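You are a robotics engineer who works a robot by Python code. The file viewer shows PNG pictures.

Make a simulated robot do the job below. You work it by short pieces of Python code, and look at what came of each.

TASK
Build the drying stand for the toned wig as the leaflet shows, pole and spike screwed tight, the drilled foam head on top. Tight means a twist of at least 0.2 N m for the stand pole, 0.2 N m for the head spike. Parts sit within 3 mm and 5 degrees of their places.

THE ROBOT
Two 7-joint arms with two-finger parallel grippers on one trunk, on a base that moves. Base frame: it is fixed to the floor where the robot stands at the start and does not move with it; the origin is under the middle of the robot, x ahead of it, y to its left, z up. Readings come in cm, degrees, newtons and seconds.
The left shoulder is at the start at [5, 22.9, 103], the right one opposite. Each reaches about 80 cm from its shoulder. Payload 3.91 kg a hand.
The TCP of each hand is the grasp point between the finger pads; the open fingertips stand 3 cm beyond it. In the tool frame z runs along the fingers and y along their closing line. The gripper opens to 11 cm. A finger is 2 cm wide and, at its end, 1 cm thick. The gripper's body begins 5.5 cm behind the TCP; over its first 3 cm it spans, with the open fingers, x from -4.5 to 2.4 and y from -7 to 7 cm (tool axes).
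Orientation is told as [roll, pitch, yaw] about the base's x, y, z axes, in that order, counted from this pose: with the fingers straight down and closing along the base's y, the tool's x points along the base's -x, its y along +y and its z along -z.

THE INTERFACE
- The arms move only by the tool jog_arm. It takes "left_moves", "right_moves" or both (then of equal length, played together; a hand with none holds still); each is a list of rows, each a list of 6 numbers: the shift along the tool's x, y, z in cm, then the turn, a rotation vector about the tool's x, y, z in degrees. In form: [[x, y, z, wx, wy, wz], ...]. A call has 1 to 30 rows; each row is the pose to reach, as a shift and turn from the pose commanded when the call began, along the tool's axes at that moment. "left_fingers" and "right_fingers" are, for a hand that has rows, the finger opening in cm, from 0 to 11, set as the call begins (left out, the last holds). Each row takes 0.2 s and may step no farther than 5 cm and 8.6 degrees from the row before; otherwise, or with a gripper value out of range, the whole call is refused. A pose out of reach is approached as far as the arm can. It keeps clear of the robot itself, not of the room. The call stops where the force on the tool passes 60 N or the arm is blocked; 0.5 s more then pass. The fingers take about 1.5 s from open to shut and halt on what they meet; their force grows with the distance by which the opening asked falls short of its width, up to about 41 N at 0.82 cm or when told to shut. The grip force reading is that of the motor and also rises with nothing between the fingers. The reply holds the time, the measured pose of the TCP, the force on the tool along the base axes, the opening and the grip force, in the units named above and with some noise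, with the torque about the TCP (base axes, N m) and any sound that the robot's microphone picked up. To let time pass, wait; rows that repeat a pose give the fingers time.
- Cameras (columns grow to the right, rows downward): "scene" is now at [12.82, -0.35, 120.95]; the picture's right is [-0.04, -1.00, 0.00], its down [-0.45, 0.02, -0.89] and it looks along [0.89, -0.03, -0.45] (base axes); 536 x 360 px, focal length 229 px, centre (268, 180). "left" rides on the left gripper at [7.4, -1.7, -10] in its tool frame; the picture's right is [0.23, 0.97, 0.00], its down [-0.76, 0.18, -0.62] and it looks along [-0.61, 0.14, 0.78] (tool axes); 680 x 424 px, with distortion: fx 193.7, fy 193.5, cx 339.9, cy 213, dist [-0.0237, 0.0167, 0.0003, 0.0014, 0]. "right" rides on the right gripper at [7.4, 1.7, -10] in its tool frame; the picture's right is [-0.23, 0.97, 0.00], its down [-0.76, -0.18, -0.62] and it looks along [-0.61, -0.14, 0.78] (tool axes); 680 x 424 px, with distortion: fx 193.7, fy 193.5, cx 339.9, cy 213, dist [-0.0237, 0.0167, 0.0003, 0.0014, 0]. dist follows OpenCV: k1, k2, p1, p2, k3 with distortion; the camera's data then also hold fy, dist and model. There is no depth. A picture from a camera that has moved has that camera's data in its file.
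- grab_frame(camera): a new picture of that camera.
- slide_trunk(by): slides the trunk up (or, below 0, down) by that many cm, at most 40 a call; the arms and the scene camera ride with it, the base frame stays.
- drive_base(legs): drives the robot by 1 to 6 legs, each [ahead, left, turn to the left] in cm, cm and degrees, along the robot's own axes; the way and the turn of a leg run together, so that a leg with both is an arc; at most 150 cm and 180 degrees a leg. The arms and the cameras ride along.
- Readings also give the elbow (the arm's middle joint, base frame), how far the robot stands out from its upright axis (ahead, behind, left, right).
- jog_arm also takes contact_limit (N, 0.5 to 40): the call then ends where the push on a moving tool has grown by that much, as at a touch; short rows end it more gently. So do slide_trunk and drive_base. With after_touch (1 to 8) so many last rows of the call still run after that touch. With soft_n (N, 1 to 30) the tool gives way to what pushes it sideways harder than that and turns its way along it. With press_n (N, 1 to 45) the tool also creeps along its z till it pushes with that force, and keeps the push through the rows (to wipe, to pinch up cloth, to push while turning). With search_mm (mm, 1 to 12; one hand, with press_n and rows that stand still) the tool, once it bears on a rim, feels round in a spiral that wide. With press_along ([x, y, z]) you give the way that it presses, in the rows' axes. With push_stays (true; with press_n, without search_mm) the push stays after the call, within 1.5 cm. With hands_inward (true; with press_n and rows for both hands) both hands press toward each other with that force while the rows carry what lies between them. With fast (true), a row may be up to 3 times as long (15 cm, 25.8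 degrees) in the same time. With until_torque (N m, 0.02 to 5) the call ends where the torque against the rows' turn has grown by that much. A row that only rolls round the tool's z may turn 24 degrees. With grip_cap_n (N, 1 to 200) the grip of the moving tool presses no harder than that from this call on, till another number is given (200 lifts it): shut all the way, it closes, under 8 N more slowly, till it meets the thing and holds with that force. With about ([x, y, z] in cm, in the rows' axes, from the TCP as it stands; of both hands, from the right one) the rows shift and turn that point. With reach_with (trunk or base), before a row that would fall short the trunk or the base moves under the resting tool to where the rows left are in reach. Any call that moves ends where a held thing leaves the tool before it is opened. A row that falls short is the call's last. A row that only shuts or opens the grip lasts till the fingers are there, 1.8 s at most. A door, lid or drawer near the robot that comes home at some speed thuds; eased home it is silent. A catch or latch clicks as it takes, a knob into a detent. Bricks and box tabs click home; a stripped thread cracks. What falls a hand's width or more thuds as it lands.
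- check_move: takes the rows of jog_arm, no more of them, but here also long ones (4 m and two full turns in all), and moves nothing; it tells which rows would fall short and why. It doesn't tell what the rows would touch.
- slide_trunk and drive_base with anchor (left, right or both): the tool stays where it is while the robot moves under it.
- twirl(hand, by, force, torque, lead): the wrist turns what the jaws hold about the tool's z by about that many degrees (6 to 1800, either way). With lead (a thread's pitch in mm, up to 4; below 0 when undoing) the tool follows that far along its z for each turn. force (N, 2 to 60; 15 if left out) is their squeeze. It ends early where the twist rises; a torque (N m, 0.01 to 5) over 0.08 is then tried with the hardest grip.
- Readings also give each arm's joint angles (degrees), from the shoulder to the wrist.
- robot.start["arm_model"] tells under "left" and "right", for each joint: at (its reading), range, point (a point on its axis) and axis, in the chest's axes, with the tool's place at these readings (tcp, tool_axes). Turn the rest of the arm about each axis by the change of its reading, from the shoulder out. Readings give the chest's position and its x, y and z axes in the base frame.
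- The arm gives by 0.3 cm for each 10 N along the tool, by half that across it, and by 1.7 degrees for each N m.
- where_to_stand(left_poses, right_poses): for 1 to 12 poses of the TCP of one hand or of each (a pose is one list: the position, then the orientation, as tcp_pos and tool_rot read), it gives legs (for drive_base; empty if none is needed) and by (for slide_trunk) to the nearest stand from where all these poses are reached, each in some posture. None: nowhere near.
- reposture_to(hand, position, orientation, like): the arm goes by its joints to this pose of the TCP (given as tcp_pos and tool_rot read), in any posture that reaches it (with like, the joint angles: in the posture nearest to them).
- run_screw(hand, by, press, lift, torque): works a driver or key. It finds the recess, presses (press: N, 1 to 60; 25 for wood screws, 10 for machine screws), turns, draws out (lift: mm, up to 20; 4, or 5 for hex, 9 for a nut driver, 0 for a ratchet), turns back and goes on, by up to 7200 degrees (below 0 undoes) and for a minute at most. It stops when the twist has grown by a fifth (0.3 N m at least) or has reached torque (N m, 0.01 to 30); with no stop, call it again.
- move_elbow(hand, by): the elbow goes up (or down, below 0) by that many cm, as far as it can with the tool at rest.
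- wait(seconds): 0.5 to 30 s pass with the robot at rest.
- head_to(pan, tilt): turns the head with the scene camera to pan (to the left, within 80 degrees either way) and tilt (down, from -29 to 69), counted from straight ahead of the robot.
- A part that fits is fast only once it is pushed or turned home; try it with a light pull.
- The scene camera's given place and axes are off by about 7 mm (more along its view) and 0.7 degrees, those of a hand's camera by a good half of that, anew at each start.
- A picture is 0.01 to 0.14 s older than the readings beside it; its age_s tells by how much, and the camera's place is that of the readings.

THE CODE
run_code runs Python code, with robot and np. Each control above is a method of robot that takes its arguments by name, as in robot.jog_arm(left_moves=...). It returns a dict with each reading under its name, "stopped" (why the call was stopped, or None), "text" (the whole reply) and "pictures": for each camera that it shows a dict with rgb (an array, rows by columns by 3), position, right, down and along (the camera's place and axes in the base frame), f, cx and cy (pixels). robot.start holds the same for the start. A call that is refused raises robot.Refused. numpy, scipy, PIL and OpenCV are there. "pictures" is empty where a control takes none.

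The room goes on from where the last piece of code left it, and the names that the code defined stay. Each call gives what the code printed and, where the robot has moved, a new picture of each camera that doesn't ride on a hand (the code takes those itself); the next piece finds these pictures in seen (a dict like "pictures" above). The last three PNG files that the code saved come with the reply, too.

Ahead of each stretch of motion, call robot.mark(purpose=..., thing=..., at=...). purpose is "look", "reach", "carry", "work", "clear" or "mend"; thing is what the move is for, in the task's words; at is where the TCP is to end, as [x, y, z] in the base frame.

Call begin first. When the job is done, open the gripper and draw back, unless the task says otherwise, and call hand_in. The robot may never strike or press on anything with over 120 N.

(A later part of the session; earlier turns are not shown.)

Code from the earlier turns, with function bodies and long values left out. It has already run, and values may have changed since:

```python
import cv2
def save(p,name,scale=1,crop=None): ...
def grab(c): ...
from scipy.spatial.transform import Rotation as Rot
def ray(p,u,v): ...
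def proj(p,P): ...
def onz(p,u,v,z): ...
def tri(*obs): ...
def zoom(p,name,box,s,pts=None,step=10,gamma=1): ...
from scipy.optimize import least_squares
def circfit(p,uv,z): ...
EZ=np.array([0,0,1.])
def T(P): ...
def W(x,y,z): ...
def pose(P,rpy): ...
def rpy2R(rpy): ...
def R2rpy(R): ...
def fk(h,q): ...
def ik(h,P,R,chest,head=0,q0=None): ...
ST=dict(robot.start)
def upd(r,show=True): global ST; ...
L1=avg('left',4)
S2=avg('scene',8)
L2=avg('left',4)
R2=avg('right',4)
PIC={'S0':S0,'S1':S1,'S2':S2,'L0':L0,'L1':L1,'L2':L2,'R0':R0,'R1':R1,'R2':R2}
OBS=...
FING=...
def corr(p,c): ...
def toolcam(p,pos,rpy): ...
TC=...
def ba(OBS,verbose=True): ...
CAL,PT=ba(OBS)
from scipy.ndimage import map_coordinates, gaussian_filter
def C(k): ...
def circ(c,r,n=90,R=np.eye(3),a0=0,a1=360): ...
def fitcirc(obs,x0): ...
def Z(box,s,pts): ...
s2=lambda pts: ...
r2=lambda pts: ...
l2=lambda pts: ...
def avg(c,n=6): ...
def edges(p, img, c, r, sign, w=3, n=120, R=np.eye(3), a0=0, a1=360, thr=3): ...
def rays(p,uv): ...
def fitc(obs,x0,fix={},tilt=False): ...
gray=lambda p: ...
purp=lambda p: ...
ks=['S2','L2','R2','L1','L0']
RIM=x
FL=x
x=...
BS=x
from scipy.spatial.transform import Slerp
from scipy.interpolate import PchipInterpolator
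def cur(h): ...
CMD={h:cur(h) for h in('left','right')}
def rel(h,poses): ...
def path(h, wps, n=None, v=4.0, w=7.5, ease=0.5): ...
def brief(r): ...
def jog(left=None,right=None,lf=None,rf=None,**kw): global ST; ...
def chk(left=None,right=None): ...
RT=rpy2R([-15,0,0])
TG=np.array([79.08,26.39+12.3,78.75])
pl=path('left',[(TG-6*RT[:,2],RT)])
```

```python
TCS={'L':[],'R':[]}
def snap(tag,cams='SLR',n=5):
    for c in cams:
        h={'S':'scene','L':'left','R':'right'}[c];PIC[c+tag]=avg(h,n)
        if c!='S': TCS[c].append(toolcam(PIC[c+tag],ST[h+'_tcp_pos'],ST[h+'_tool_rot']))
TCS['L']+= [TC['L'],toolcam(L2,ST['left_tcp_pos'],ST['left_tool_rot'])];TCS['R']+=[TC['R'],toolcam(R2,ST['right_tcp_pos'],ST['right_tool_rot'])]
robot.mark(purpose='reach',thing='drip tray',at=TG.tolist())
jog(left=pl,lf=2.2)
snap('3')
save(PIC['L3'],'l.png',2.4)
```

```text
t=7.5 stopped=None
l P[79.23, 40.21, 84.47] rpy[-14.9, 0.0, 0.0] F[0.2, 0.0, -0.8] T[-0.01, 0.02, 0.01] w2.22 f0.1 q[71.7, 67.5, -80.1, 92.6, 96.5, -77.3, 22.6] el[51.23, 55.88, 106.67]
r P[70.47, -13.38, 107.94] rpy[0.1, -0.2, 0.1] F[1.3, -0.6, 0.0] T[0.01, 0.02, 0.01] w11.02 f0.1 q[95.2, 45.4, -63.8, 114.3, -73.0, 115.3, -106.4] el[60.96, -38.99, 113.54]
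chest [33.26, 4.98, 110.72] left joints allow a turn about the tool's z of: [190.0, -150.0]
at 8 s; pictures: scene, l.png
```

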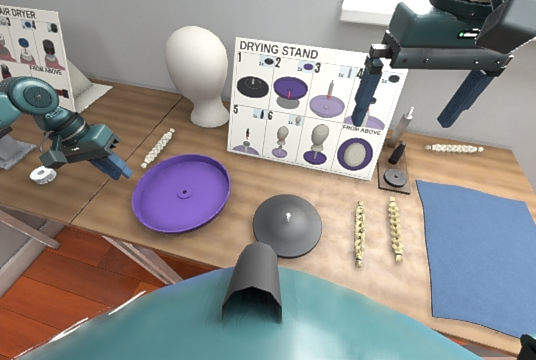

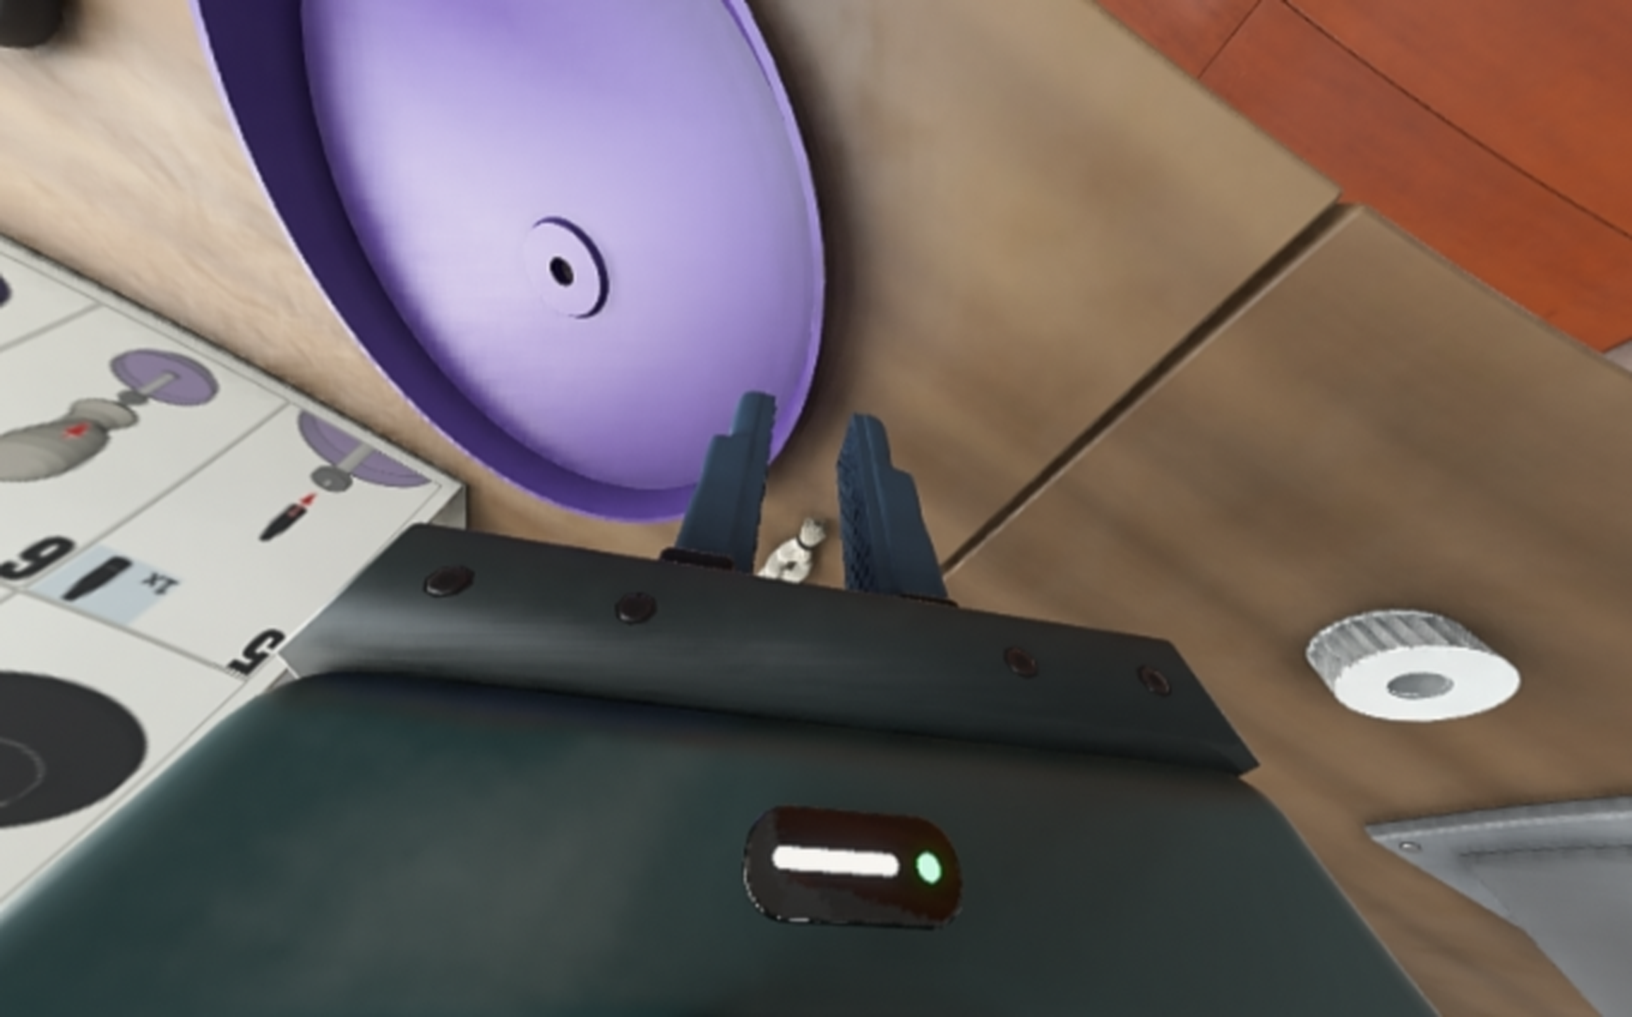

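```python
def blob(p,u,v,r=5,dark=True,ch=None):
    g=gray(p) if ch is None else ch
    for _ in range(3):
        iu,iv=int(round(u)),int(round(v));a=g[iv-r:iv+r+1,iu-r:iu+r+1]
        bg=np.median(np.r_[a[0],a[-1],a[:,0],a[:,-1]]);w=(bg-a) if dark else (a-bg)
        w=np.clip(w-.25*w.max(),0,.4*w.max());yy,xx=np.mgrid[-r:r+1,-r:r+1]
        u,v=iu+(w*xx).sum()/w.sum(),iv+(w*yy).sum()/w.sum()
    return (round(u,2),round(v,2))
OBS['tray']['L3']=(233.5,112.7);OBS['nut']['L3']=(591.3,285);OBS['lBL']['L3']=(193.6,201.5);OBS['tie1']['L3']=(335.2,226.3)
for k,uv in OBS['tray'].items():
    b=blob(PIC[k],*uv,r=9 if k=='L3' else 6 if k in('L2','R2') else 3,ch=PIC[k]['rgb'][...,2].astype(float));print(k,uv,b);OBS['tray'][k]=b
for k,uv in OBS['disc'].items():
    b=blob(PIC[k],*uv,r=4 if k!='S0' else 1);print(k,uv,b)
    if k!='S0':OBS['disc'][k]=b
OBS['seam'].pop('S0',None)
def meanTC(c):
    q=dict(TCS[c][0])
    for k in('position','right','down','along'):q[k]=np.mean([t[k] for t in TCS[c]],0)
    return q
TC={c:meanTC(c) for c in'LR'}
def sil(k,x,w=4):
    p=C(k);e=edges(p,purp(p),x[:3],x[3],-1,w=w,n=60,thr=6)
    if not len(e):return e
    d=rays(p,e);P=p['position']+d*((x[2]-p['position'][2])/d[:,2])[:,None];u=P-x[:3];u/=np.linalg.norm(u,axis=1)[:,None]
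    n=u*np.cos(.28)-EZ*np.sin(.28);return e[(n*d).sum(1)>.05]
CIRC={'rim':(RIM[:4],{k:sil(k,RIM,6 if k=='L3' else 4) for k in['S2','L2','R2','L1','L0','L3','R0','S0']})}
def ba(verbose=True):
    names=list(OBS);pk=sorted({k for o in OBS.values() for k in o}|{k for c in CIRC.values() for k in c[1]});cn=list(CIRC)
    X0=np.array([tri(*[(C(k),*uv) for k,uv in OBS[n].items()])[0] for n in names])
    loc={}
    for n in cn:
        for k,e in CIRC[n][1].items():
            if len(e):
                p=dict(PIC[k],right=np.array([1.,0,0]),down=np.array([0,1.,0]),along=np.array([0,0,1.]));loc[n,k]=rays(p,e)
    a=21+6*len(pk);b=a+3*len(names)
    def un(x): return {'S':x[0:6],'L':x[6:12],'R':x[12:18]},x[18:21],x[21:a].reshape(-1,6),x[a:b].reshape(-1,3),x[b:].reshape(-1,4)
    def f(x,det=False):
        Cc,fg,D,X,K=un(x);r=[];info=[]
        Q={k:corr(PIC[k],Cc[k[0]]+D[i]) for i,k in enumerate(pk)}
        for n,P in zip(names,X):
            for k,uv in OBS[n].items():
                e=proj(Q[k],P)[0]-uv;r+=list(e/(.2 if n in('tray','disc') else .5));info.append((n,k,e.round(1)))
        for (n,k),d in loc.items():
            c=K[cn.index(n)];q=Q[k];dd=d@np.array([q['right'],q['down'],q['along']]);s=(c[2]-q['position'][2])/dd[:,2]
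            e=(np.linalg.norm((q['position']+dd*s[:,None]-c[:3]),axis=1)-c[3])/(s*d[:,2]/q['f']);r+=list(e/.8);info.append((n,k,np.array([np.median(np.abs(e))]).round(1)))
        for h in 'LR':
            q=corr(TC[h],Cc[h])
            for (sx,sy),uv in FING[h]:
                e=proj(q,[sx*fg[0],sy*fg[1],fg[2]])[0]-uv;r+=list(e/1.);info.append(('f',h,e.round(1)))
        r+=list(Cc['S']/[.5,.5,.8,.6,.6,.6])+list(Cc['L']/[.3,.3,.4,.4,.4,.4])+list(Cc['R']/[.3,.3,.4,.4,.4,.4])
        r+=list((fg-[1,5.5,3])/[.15,.08,.2])+list((D/[.03,.03,.03,.05,.05,.05]).ravel())
        return info if det else np.array(r)
    s=least_squares(f,np.r_[CAL['S'],CAL['L'],CAL['R'],1,5.5,3,np.zeros(6*len(pk)),X0.ravel(),np.ravel([CIRC[n][0] for n in cn])],loss='soft_l1',f_scale=1.5,max_nfev=25)
    Cc,fg,D,X,K=un(s.x)
    if verbose:
        print({k:v.round(2) for k,v in Cc.items()},fg.round(2))
        for n,P in zip(names,X):print(n,P.round(2),T(P))
        print(dict(zip(cn,K.round(2))))
        print([(i[0],i[1],i[2].tolist()) for i in f(s.x,True) if np.abs(i[2]).max()>.6])
    return Cc,dict(zip(names,X))|dict(zip(cn,K))
import time;t=time.time();CAL,PT=ba();print(time.time()-t)
```

```text
S0 (181, 212.4) (np.float64(180.52), np.float64(213.47))
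L0 (333.6, 218.7) (np.float64(333.56), np.float64(218.84))
R0 (542.8, 243.2) (np.float64(542.95), np.float64(243.34))
S2 (184.3, 191.5) (np.float64(184.36), np.float64(191.61))
R2 (551, 103.2) (np.float64(550.91), np.float64(103.35))
L2 (345.9, 46.3) (np.float64(345.87), np.float64(46.44))
L1 (334.3, 200.3) (np.float64(334.33), np.float64(200.57))
S1 (191.9, 114.2) (np.float64(191.87), np.float64(114.22))
L3 (233.5, 112.7) (np.float64(233.51), np.float64(112.74))
S0 (339.6, 200.3) (np.float64(339.5), np.float64(200.5))
L0 (75.6, 195.6) (np.float64(75.63), np.float64(195.6))
S2 (395.3, 176.2) (np.float64(395.21), np.float64(176.36))
R2 (288.1, 184.7) (np.float64(288.04), np.float64(184.72))
L1 (112, 178.1) (np.float64(112.06), np.float64(178.35))
{'S': array([ 0.67, -0.33,  0.16, -0.03, -0.06, -0.81]), 'L': array([ 0.31,  0.14,  0.51, -0.15,  0.14,  0.02]), 'R': array([-0.2 ,  0.34, -0.3 ,  0.01, -0.1 , -0.23])} [0.96 5.54 3.  ]
tray [78.86 26.33 75.49] [68.88 46.56 75.49]
disc [ 83.7  -29.83  77.1 ] [88.64 -6.22 77.1 ]
spike [ 90.25 -31.44  82.98] [95.38 -6.01 82.98]
stud [ 7.002e+01 -7.000e-02  7.987e+01] [67.46 18.76 79.87]
pstud [ 97.18 -33.27  89.45] [102.54  -5.91  89.45]
psh [ 96.98 -33.22  86.84] [102.34  -5.92  86.84]
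bc1 [ 81.2  -25.22  75.75] [85.   -2.46 75.75]
bc2 [ 79.36 -32.77  75.75] [ 85.25 -10.22  75.75]
lBR [ 83.54 -23.37  75.36] [ 8.675e+01 -5.000e-02  7.536e+01]
lBL [94.52 17.17 75.11] [86.42 41.95 75.11]
lTR [ 97.63 -27.09 101.41] [101.32   0.17 101.41]
lTL [107.49  12.94 101.69] [100.05  41.37 101.69]
tie1 [88.84 39.89 75.54] [74.84 62.32 75.54]
tie2 [102.2   36.22  75.6 ] [88.7  62.37 75.6 ]
nut [83.76 66.12 76.73] [62.9  86.21 76.73]
seam [70.02 52.07 74.63] [53.43 68.98 74.63]
towel [ 84.33 -36.54  75.06] [ 91.05 -12.52  75.06]
sill [107.8  -12.05 105.46] [107.07  17.38 105.46]
{'rim': array([78.88, 26.33, 77.29, 12.15])}
[('tray', 'S0', [0.4, -0.7]), ('tie1', 'S2', [0.9, -0.2]), ('seam', 'S1', [-0.9, 0.2]), ('seam', 'R1', [-0.1, 1.1])]
25.603535175323486
at 8 s; pictures: none, as the robot has not moved
```

```python
OBS['tray']['S0']=(181,212.4)
ks=['S2','L2','R2','L1','L3']
x=[78.87,26.33,75.15,11.2]
for it in range(2):
    ob=[(C(k),edges(C(k),gray(C(k)),x[:3],x[3],-1,w=2,thr=6)) for k in ks];x,e=fitc(ob,x[:4],fix={0:78.87,1:26.33});print('floor',x,e)
FL=x
x=[78.87,26.33,77.29,11.88]
for it in range(2):
    ob=[(C(k),edges(C(k),gray(C(k)),x[:3],x[3],1,w=2,thr=6)) for k in ks];x,e=fitc(ob,x[:4],fix={0:78.87,1:26.33});print('inner rim',x,e)
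zoom(PIC['L3'],'a.png',(60,0,400,240),4,np.vstack([proj(C('L3'),circ(q[:3],q[3])) for q in (PT['rim'],FL,x)]))
print(np.degrees(np.arctan2(x[3]-FL[3],x[2]-FL[2])))
```

```text
floor [78.87  26.33  75.151 11.238  0.     0.   ] 0.042
floor [78.87  26.33  75.147 11.24   0.     0.   ] 0.045
inner rim [78.87  26.33  77.339 11.772  0.     0.   ] 0.039
inner rim [78.87  26.33  77.336 11.771  0.     0.   ] 0.041
13.635235084383963
at 8 s; pictures: a.png
```

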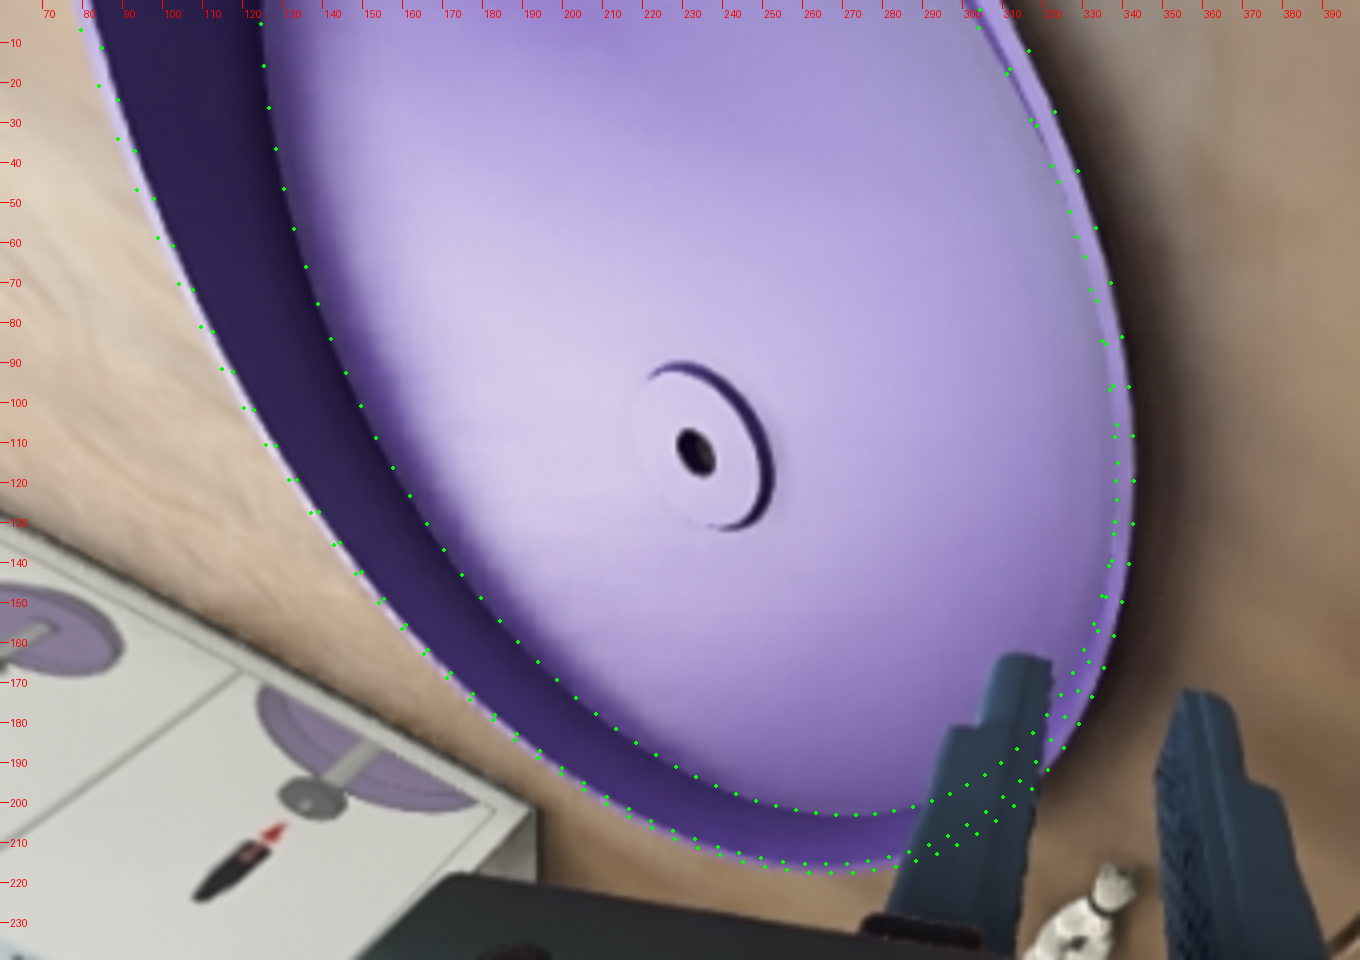

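```python
def tcp_of(p,c):
    t=TC[c];Bt=np.array([t['right'],t['down'],t['along']]).T;Bw=np.array([p['right'],p['down'],p['along']]).T
    U,_,Vt=np.linalg.svd(Bw@Bt.T);R=U@Vt;return p['position']-R@t['position'],R
def now(h): return tcp_of(grab(h),h[0].upper())
def sync(h):
    CMD[h]=now(h);print(h,'at',CMD[h][0].round(2),R2rpy(CMD[h][1]).round(2))
print(CMD['left'][0]);sync('left')
RT=rpy2R([-14,0,0]); TG=np.array([78.87,26.33+12.25,78.56])
robot.mark(purpose='reach',thing='drip tray',at=TG.tolist())
r=jog(left=path('left',[(TG,RT)],v=1.6))
if r['stopped'] is None and abs(r['left_ft_force'][2])<3:
    jog(left=[CMD['left']]*3,lf=0)
snap('4');save(PIC['L4'],'l.png',2)
```

```text
[79.08       40.24291427 84.54555496]
left at [79.13 40.2  84.48] [-1.485e+01 -1.000e-02  8.000e-02]
t=8.8 stopped=None
l P[78.85, 38.68, 78.73] rpy[-14.3, 0.0, 0.1] F[-0.3, -0.3, 0.5] T[-0.05, 0.02, -0.04] w2.22 f0.0 q[68.5, 64.3, -85.7, 91.3, 93.7, -69.0, 23.7] el[52.43, 54.95, 104.98]
r P[70.47, -13.38, 107.95] rpy[0.1, -0.2, 0.1] F[0.1, 1.2, 0.1] T[0.01, -0.01, 0.01] w11.02 f0.1 q[95.4, 45.3, -63.7, 114.2, -72.9, 115.5, -106.4] el[61.16, -38.59, 113.62]
chest [33.12, 4.97, 110.51] left joints allow a turn about the tool's z of: [190.0, -150.0]
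t=9.9 stopped=None
l P[78.86, 38.67, 78.72] rpy[-13.9, -0.1, 0.1] F[-0.5, 0.2, 0.1] T[0.15, -0.02, -0.01] w0.28 f40.9 q[68.5, 64.3, -85.7, 91.5, 93.3, -69.0, 24.0] el[52.63, 55.0, 105.2]
r P[70.47, -13.38, 107.94] rpy[0.1, -0.2, 0.1] F[-0.4, 0.1, -0.6] T[-0.02, -0.01, 0.0] w11.02 f0.1 q[95.4, 45.4, -63.7, 114.2, -72.9, 115.5, -106.4] el[61.16, -38.59, 113.62]
chest [33.12, 4.96, 110.51] left_mean force: [-0.05, -0.48, 0.09] | right_mean force: [-0.23, 0.08, 0.02] | left joints allow a turn about the tool's z of: [190.0, -150.0]
at 10 s; pictures: scene, l.png
```

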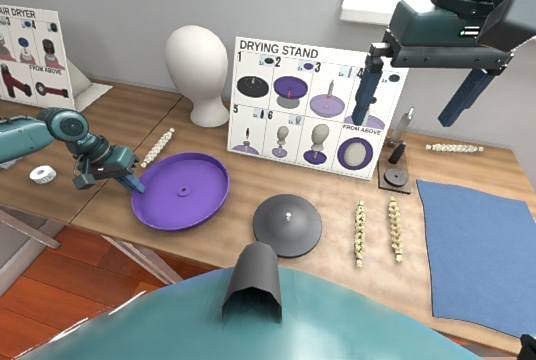

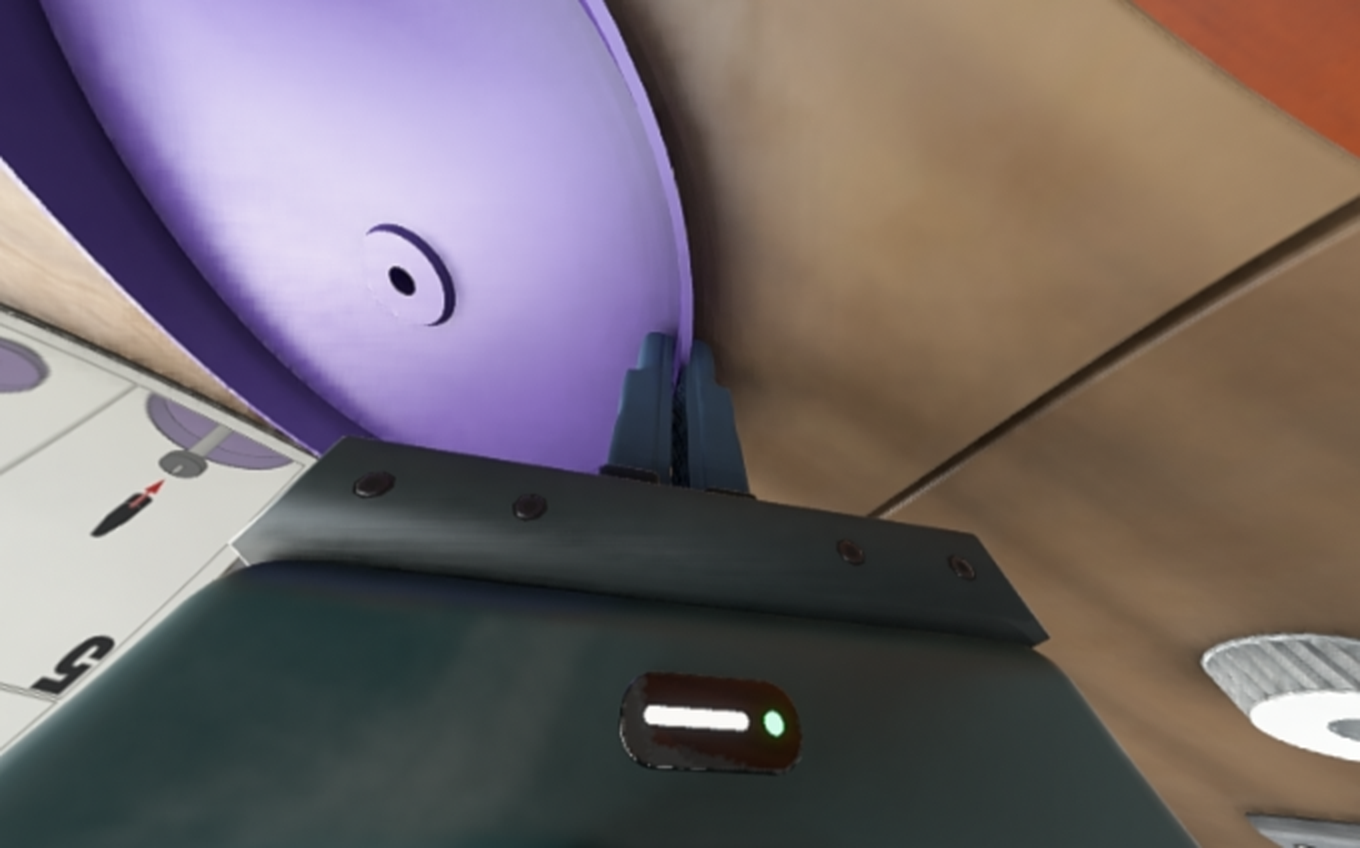

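```python
STUD=PT['stud'].copy()
H=np.array([78.87,26.33,75.49]);d=STUD-H;d[2]=6.6
P0=CMD['left'][0]
robot.mark(purpose='carry',thing='drip tray',at=(P0+[d[0],d[1],3.2]).tolist())
jog(left=path('left',[(P0+[-.3,-.8,4],RT),(P0+[-3,-9,7.5],RT),(P0+d,RT)],v=2.6)+[(P0+d,RT)]*0)
snap('5')
zoom(PIC['S5'],'a.png',(215,140,360,280),8);zoom(PIC['R5'],'b.png',(300,0,560,220),5);save(PIC['L5'],'l.png',2)
```

```text
t=12.9 stopped=None
l P[70.01, 12.22, 85.37] rpy[-14.0, 0.1, -0.3] F[0.0, 0.1, -1.6] T[0.19, 0.02, 0.02] w0.28 f40.5 q[73.6, 39.0, -86.0, 118.9, 78.6, -77.0, 78.7] el[62.41, 45.95, 103.63]
r P[70.48, -13.39, 107.94] rpy[0.1, -0.2, 0.1] F[-0.3, 0.8, -0.1] T[0.02, 0.01, 0.0] w11.02 f0.0 q[94.9, 45.6, -63.9, 114.6, -73.3, 115.0, -106.5] el[60.94, -38.72, 113.67]
chest [33.25, 5.04, 110.92] left joints allow a turn about the tool's z of: [250.0, -90.0]
at 13 s; pictures: scene, a.png, b.png, l.png
```

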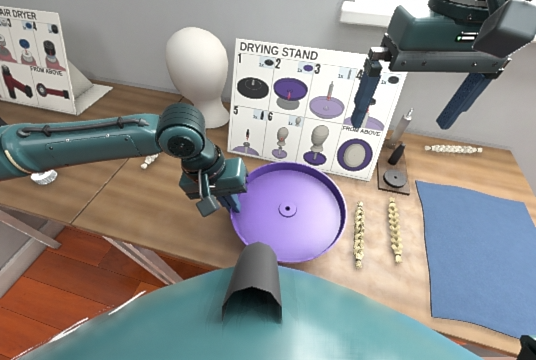

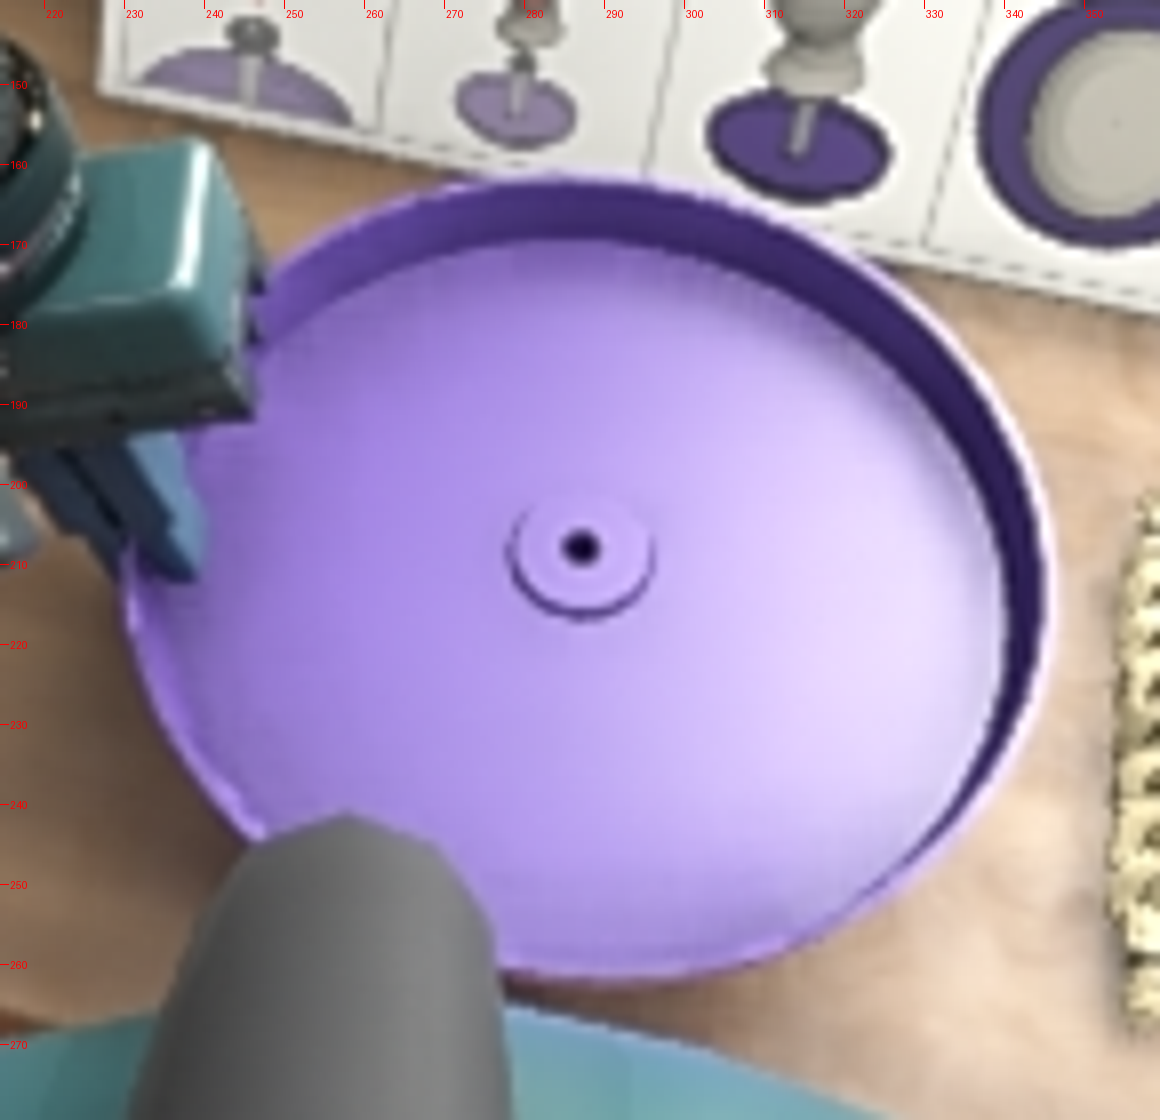

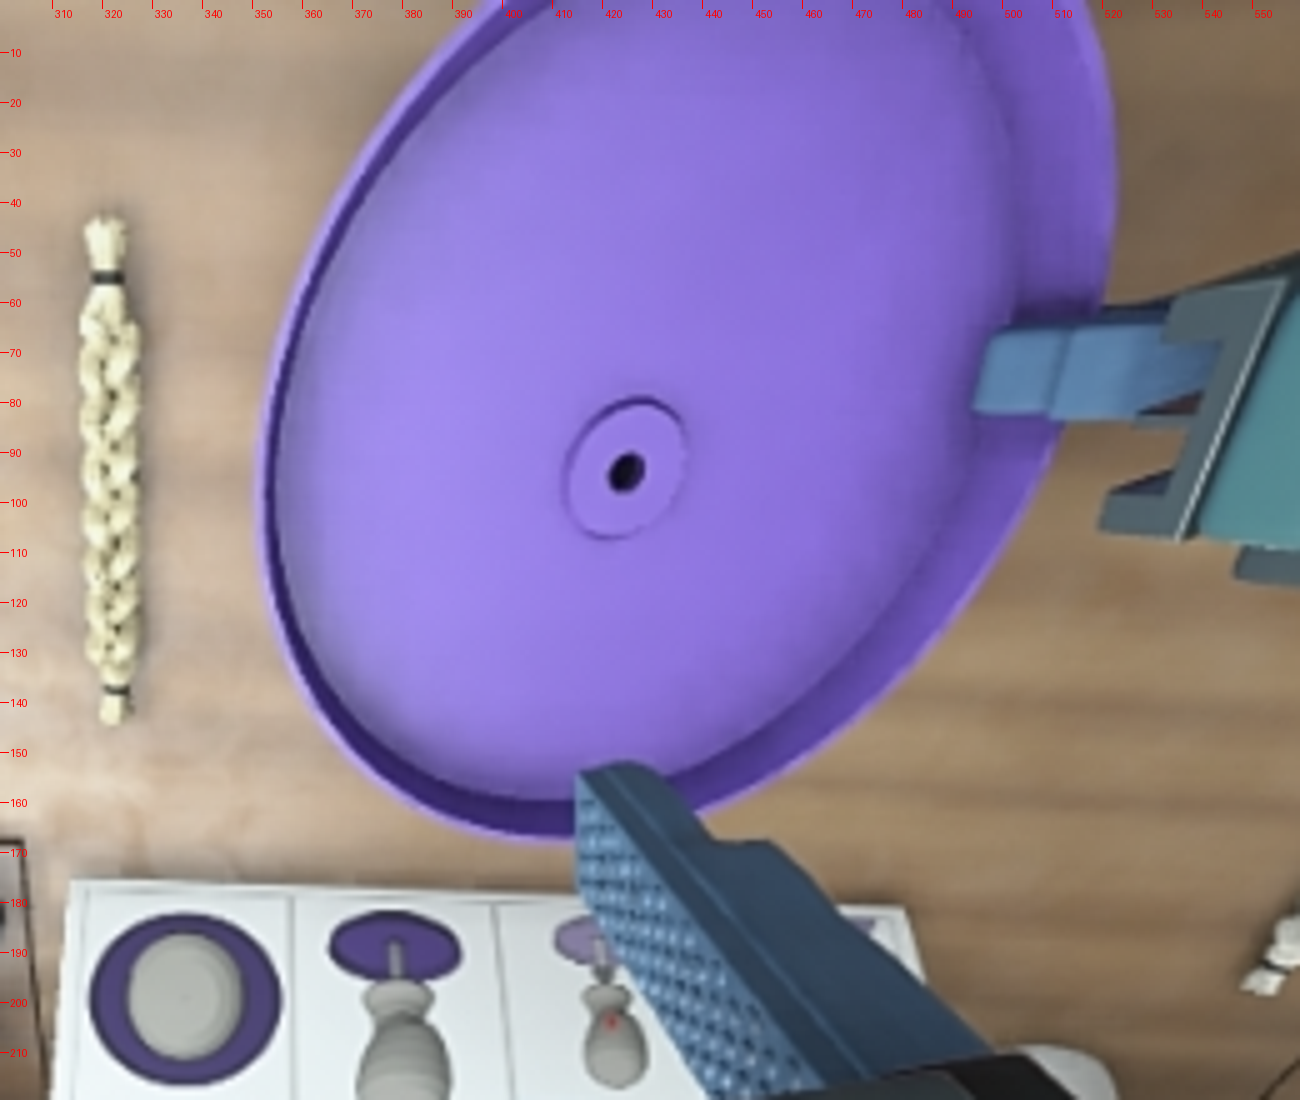

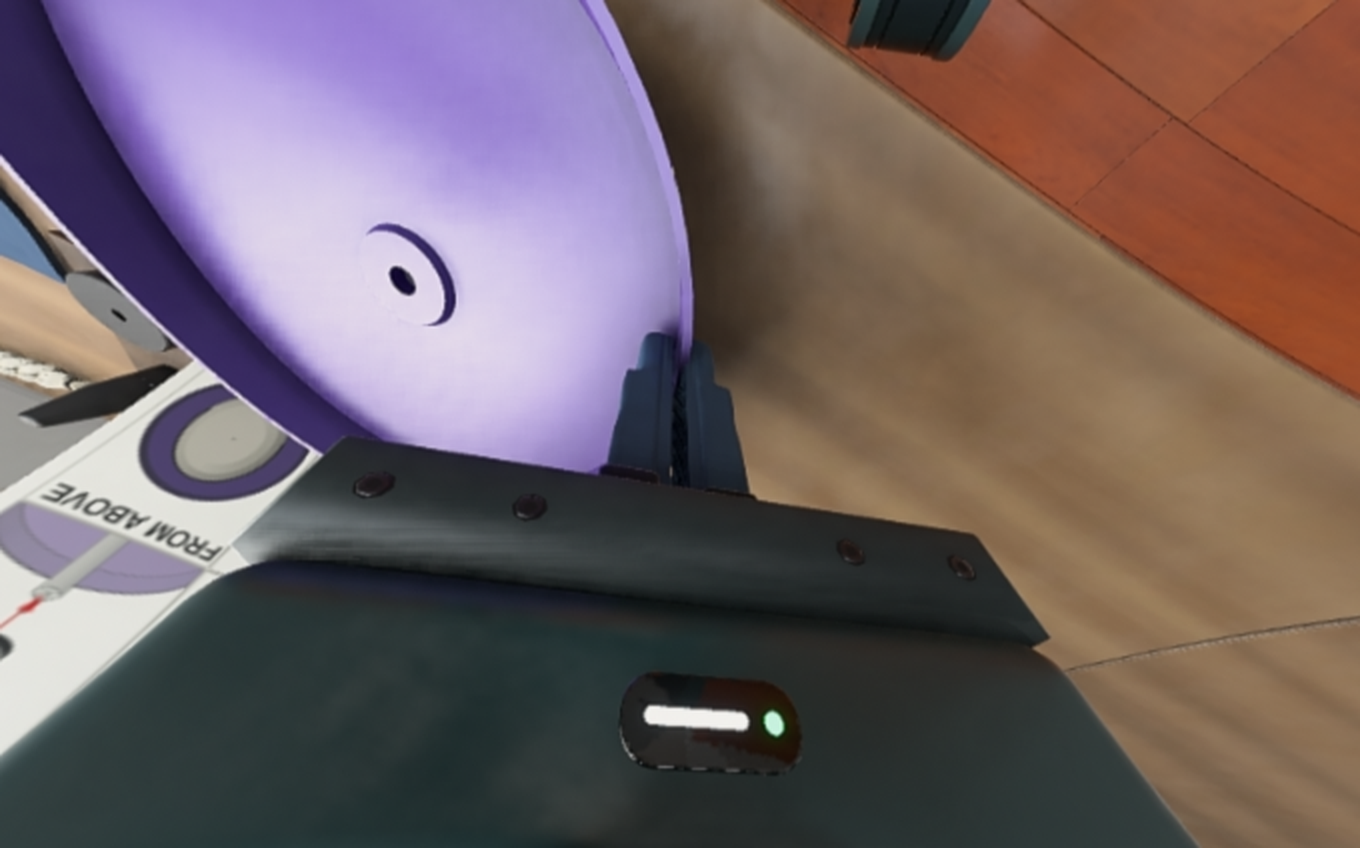

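```python
def hole(k,u,v,r): return blob(PIC[k],u,v,r,ch=PIC[k]['rgb'][...,2].astype(float))
o={'S5':hole('S5',287,208,4),'R5':hole('R5',424.8,94,6),'L5':hole('L5',201,140,10)}
print(o)
Hh,e=tri(*[(C(k),*uv) for k,uv in o.items()]);print(Hh,e)
print('SR',tri((C('S5'),*o['S5']),(C('R5'),*o['R5'])),'stud SR',tri((C('S2'),*OBS['stud']['S2']),(C('R2'),*OBS['stud']['R2'])),STUD)
x=np.r_[Hh+[0,0,-.35],11.24]
for it in range(3):
    ob=[(C(k),edges(C(k),gray(C(k)),x[:3],x[3],-1,w=4,thr=6)) for k in o];x,e=fitc(ob,x,tilt=True,fix={3:11.24});print(x,e)
print('tilt deg',np.degrees(x[4:6]))
zoom(R2,'a.png',(400,75,435,105),30,proj(C('R2'),circ(STUD,.4,16)),step=5);zoom(S2,'b.png',(275,203,302,228),30,proj(C('S2'),circ(STUD,.4,16)),step=5);zoom(L1,'c.png',(215,143,242,168),30,proj(C('L1'),circ(STUD,.4,16)),step=5)
```

```text
{'S5': (np.float64(287.23), np.float64(208.03)), 'R5': (np.float64(424.84), np.float64(94.08)), 'L5': (np.float64(200.78), np.float64(139.94))}
[70.26  0.24 82.38] [0.09, 0.13, 0.07]
SR (array([70.26,  0.23, 82.48]), [0.1, 0.1]) stud SR (array([70.06, -0.08, 79.93]), [0.05, 0.05]) [ 7.00175720e+01 -7.48445594e-02  7.98666764e+01]
[7.0374e+01 3.2900e-01 8.1950e+01 1.1240e+01 8.0000e-03 1.9000e-02] 0.047
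[7.0376e+01 3.2900e-01 8.1945e+01 1.1240e+01 8.0000e-03 1.9000e-02] 0.055
[7.0375e+01 3.2800e-01 8.1947e+01 1.1240e+01 8.0000e-03 1.9000e-02] 0.057
tilt deg [0.45836624 1.08861981]
at 13 s; pictures: a.png, b.png, c.png
```

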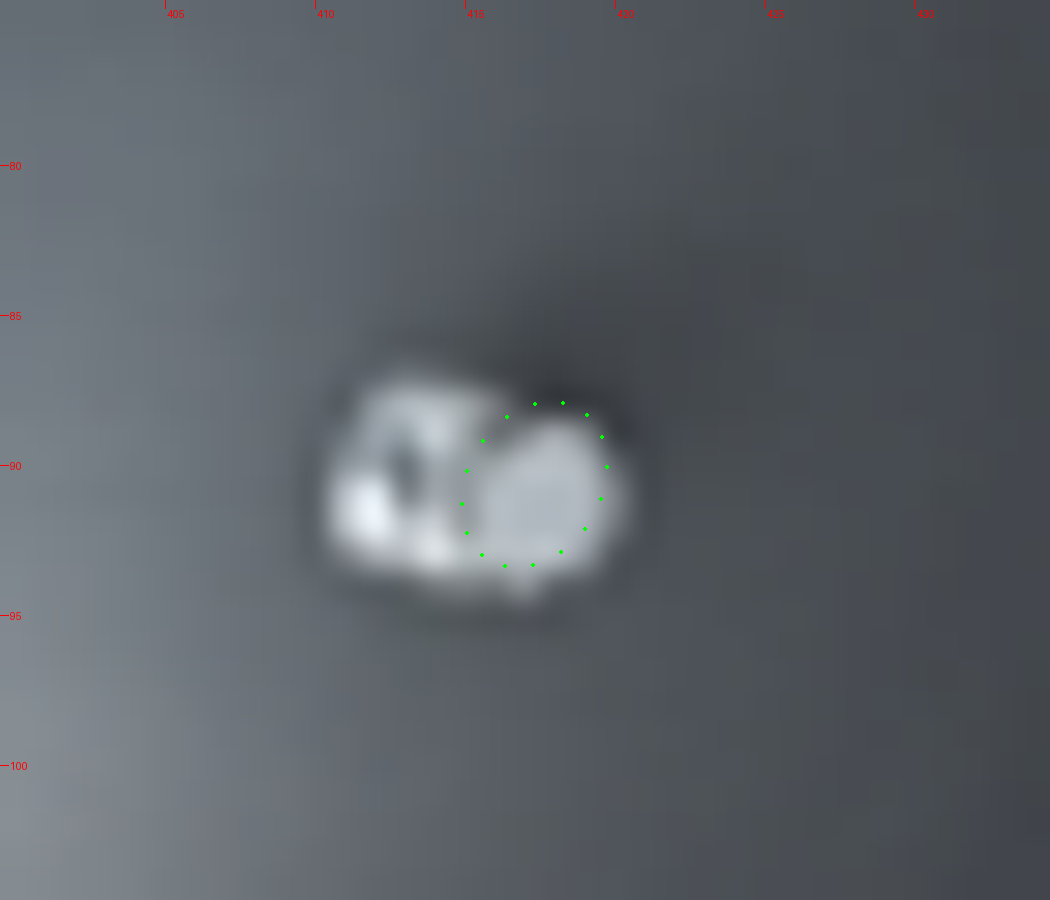

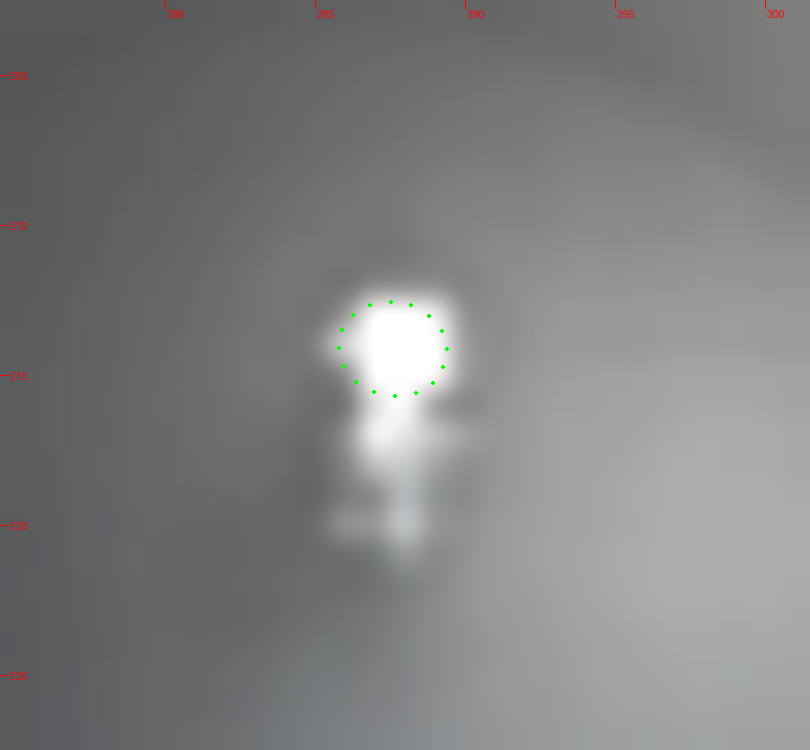

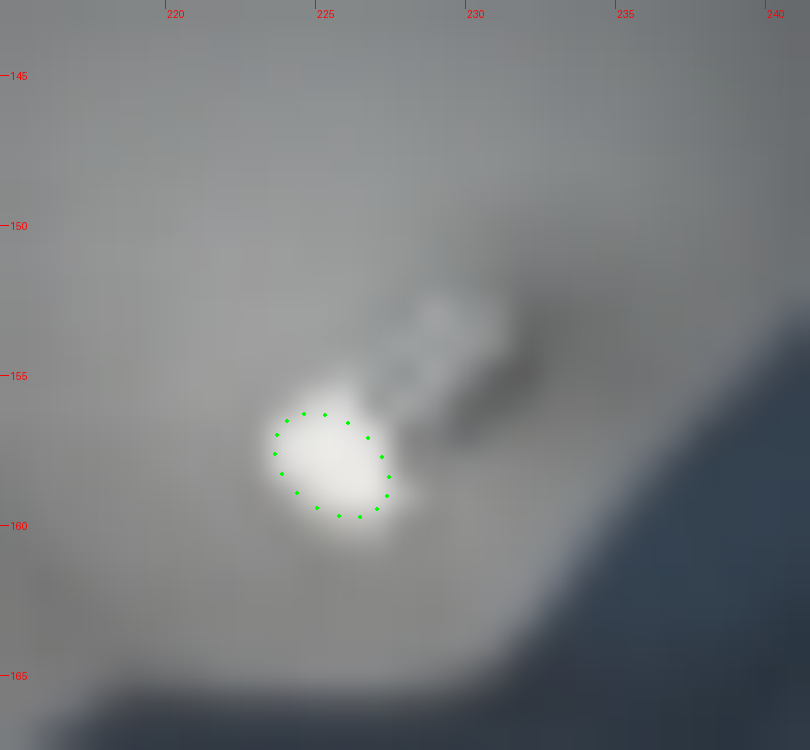

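```python
def about(pose,c,rv,shift=(0,0,0)):
    Q=Rot.from_rotvec(np.radians(rv)).as_matrix();return (np.array(c)+Q@(pose[0]-c)+np.array(shift),Q@pose[1])
A=about(CMD['left'],Hh,[1.0,-.4,0],[-.18,-.31,-1.0])
rows=[A]+[(A[0]-EZ*z,A[1]) for z in np.arange(.35,3.6,.35)]
robot.mark(purpose='carry',thing='drip tray',at=rows[-1][0].tolist())
r=jog(left=rows,contact_limit=2.5)
snap('6')
zoom(PIC['R6'],'b.png',(380,55,460,125),12);zoom(PIC['L6'],'l.png',(150,90,260,190),9)
```

```text
t=14.6 stopped=stopped in row 5 (left hand): the force on the tool changed by as much as was asked; the commanded pose now lies on the row's line, as far along as the tool got
l P[69.74, 11.95, 83.6] rpy[-13.2, -0.4, -0.3] F[0.0, 0.2, -2.5] T[0.2, 0.03, 0.01] w0.28 f41.6 q[71.9, 37.9, -87.4, 118.4, 75.3, -76.1, 79.7] el[62.66, 45.28, 103.03]
r P[70.48, -13.38, 107.94] rpy[0.1, -0.2, 0.1] F[0.9, -0.5, -1.1] T[0.01, 0.02, 0.0] w11.02 f0.1 q[94.9, 45.6, -63.9, 114.6, -73.3, 115.0, -106.5] el[60.94, -38.72, 113.67]
chest [33.24, 5.06, 110.92] left joints allow a turn about the tool's z of: [250.0, -110.0] | stopped in row 5 (left hand): the force on the tool changed by as much as was asked; the commanded pose now lies on the row's line, as far along as the tool got
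at 15 s; pictures: scene, b.png, l.png
```

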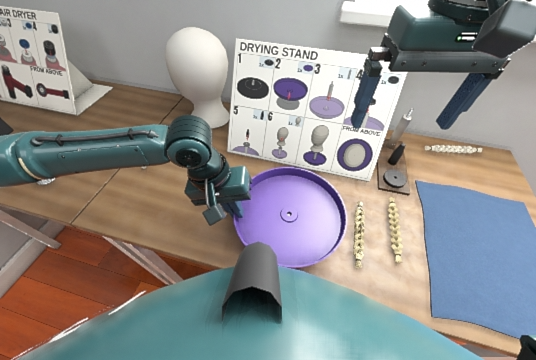

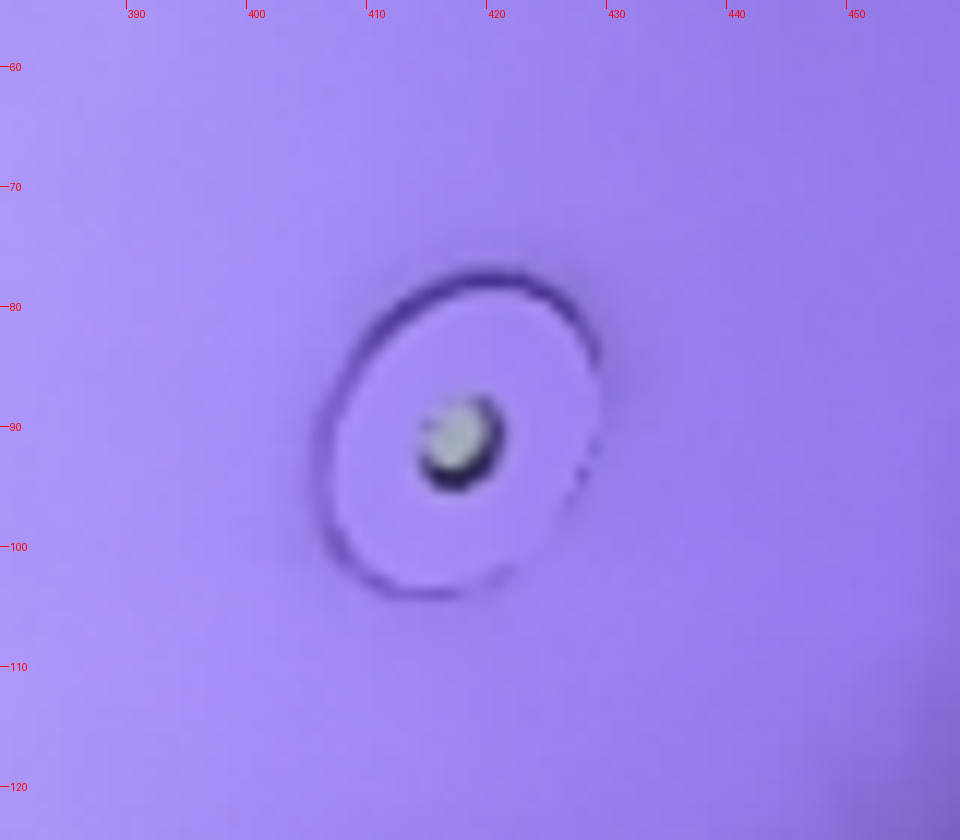

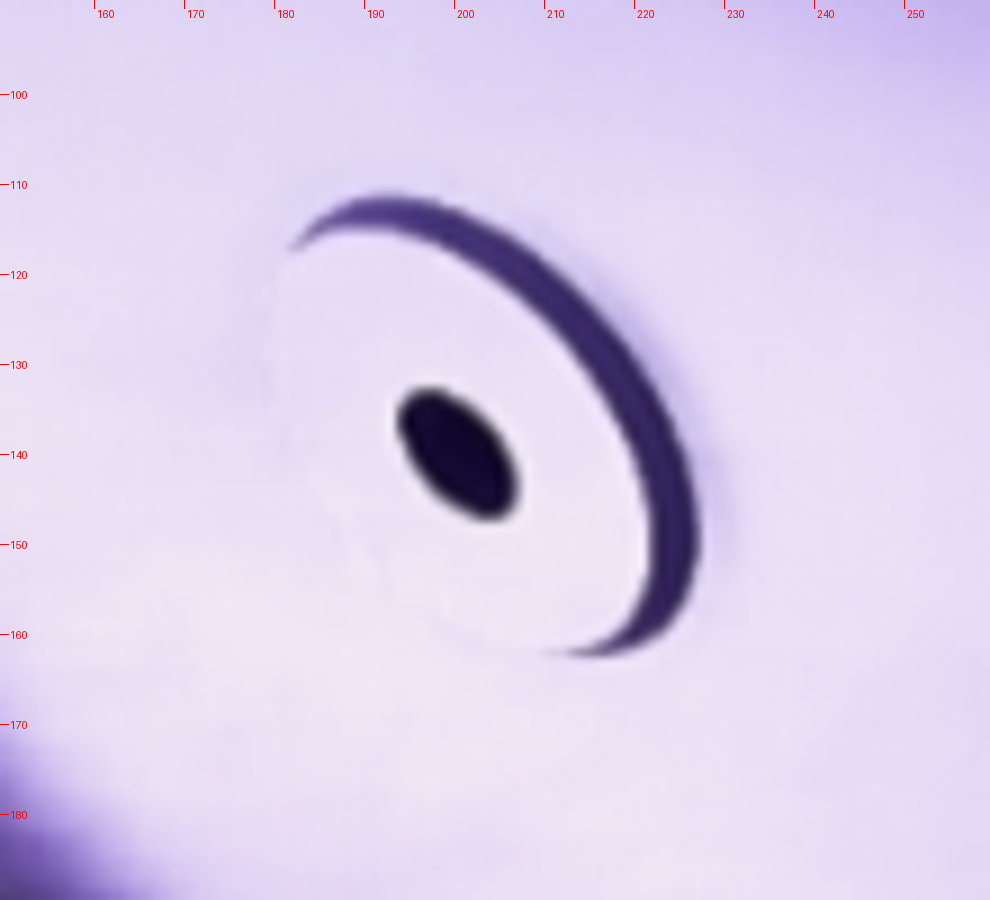

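```python
zoom(PIC['S6'],'a.png',(275,200,302,228),30,step=5)
Pl,Rl=tcp_of(PIC['L6'],'L');Pl5,Rl5=tcp_of(PIC['L5'],'L')
Ht=Rl5.T@(Hh-Pl5);H6=Pl+Rl@Ht;print(Pl,R2rpy(Rl),H6)
x=np.r_[H6+[0,0,-.35],11.24]
for it in range(2):
    ob=[(C(k),edges(C(k),gray(C(k)),x[:3],x[3],-1,w=4,thr=6)) for k in ['S6','R6','L6']];x,e=fitc(ob,x,tilt=True,fix={3:11.24});print(x,e)
zoom(PIC['R6'],'b.png',(400,75,435,105),30,np.vstack([proj(C('R6'),circ(H6,.52,24)),proj(C('R6'),circ(H6,1.85,40)),proj(C('R6'),STUD)]),step=5)
print(tri((C('R6'),417.8,91.5),(C('L6'),200.5,139.9)))
```

```text
[69.66327281 11.77129473 83.47617006] [-13.31858008  -0.41854579  -0.26673029] [70.05588369 -0.19334898 80.56559118]
[ 7.0113e+01 -1.5400e-01  8.0146e+01  1.1240e+01 -3.0000e-03  1.2000e-02] 0.045
[ 7.0115e+01 -1.5600e-01  8.0143e+01  1.1240e+01 -3.0000e-03  1.2000e-02] 0.049
(array([70.04, -0.2 , 80.54]), [0.04, 0.04])
at 15 s; pictures: a.png, b.png
```

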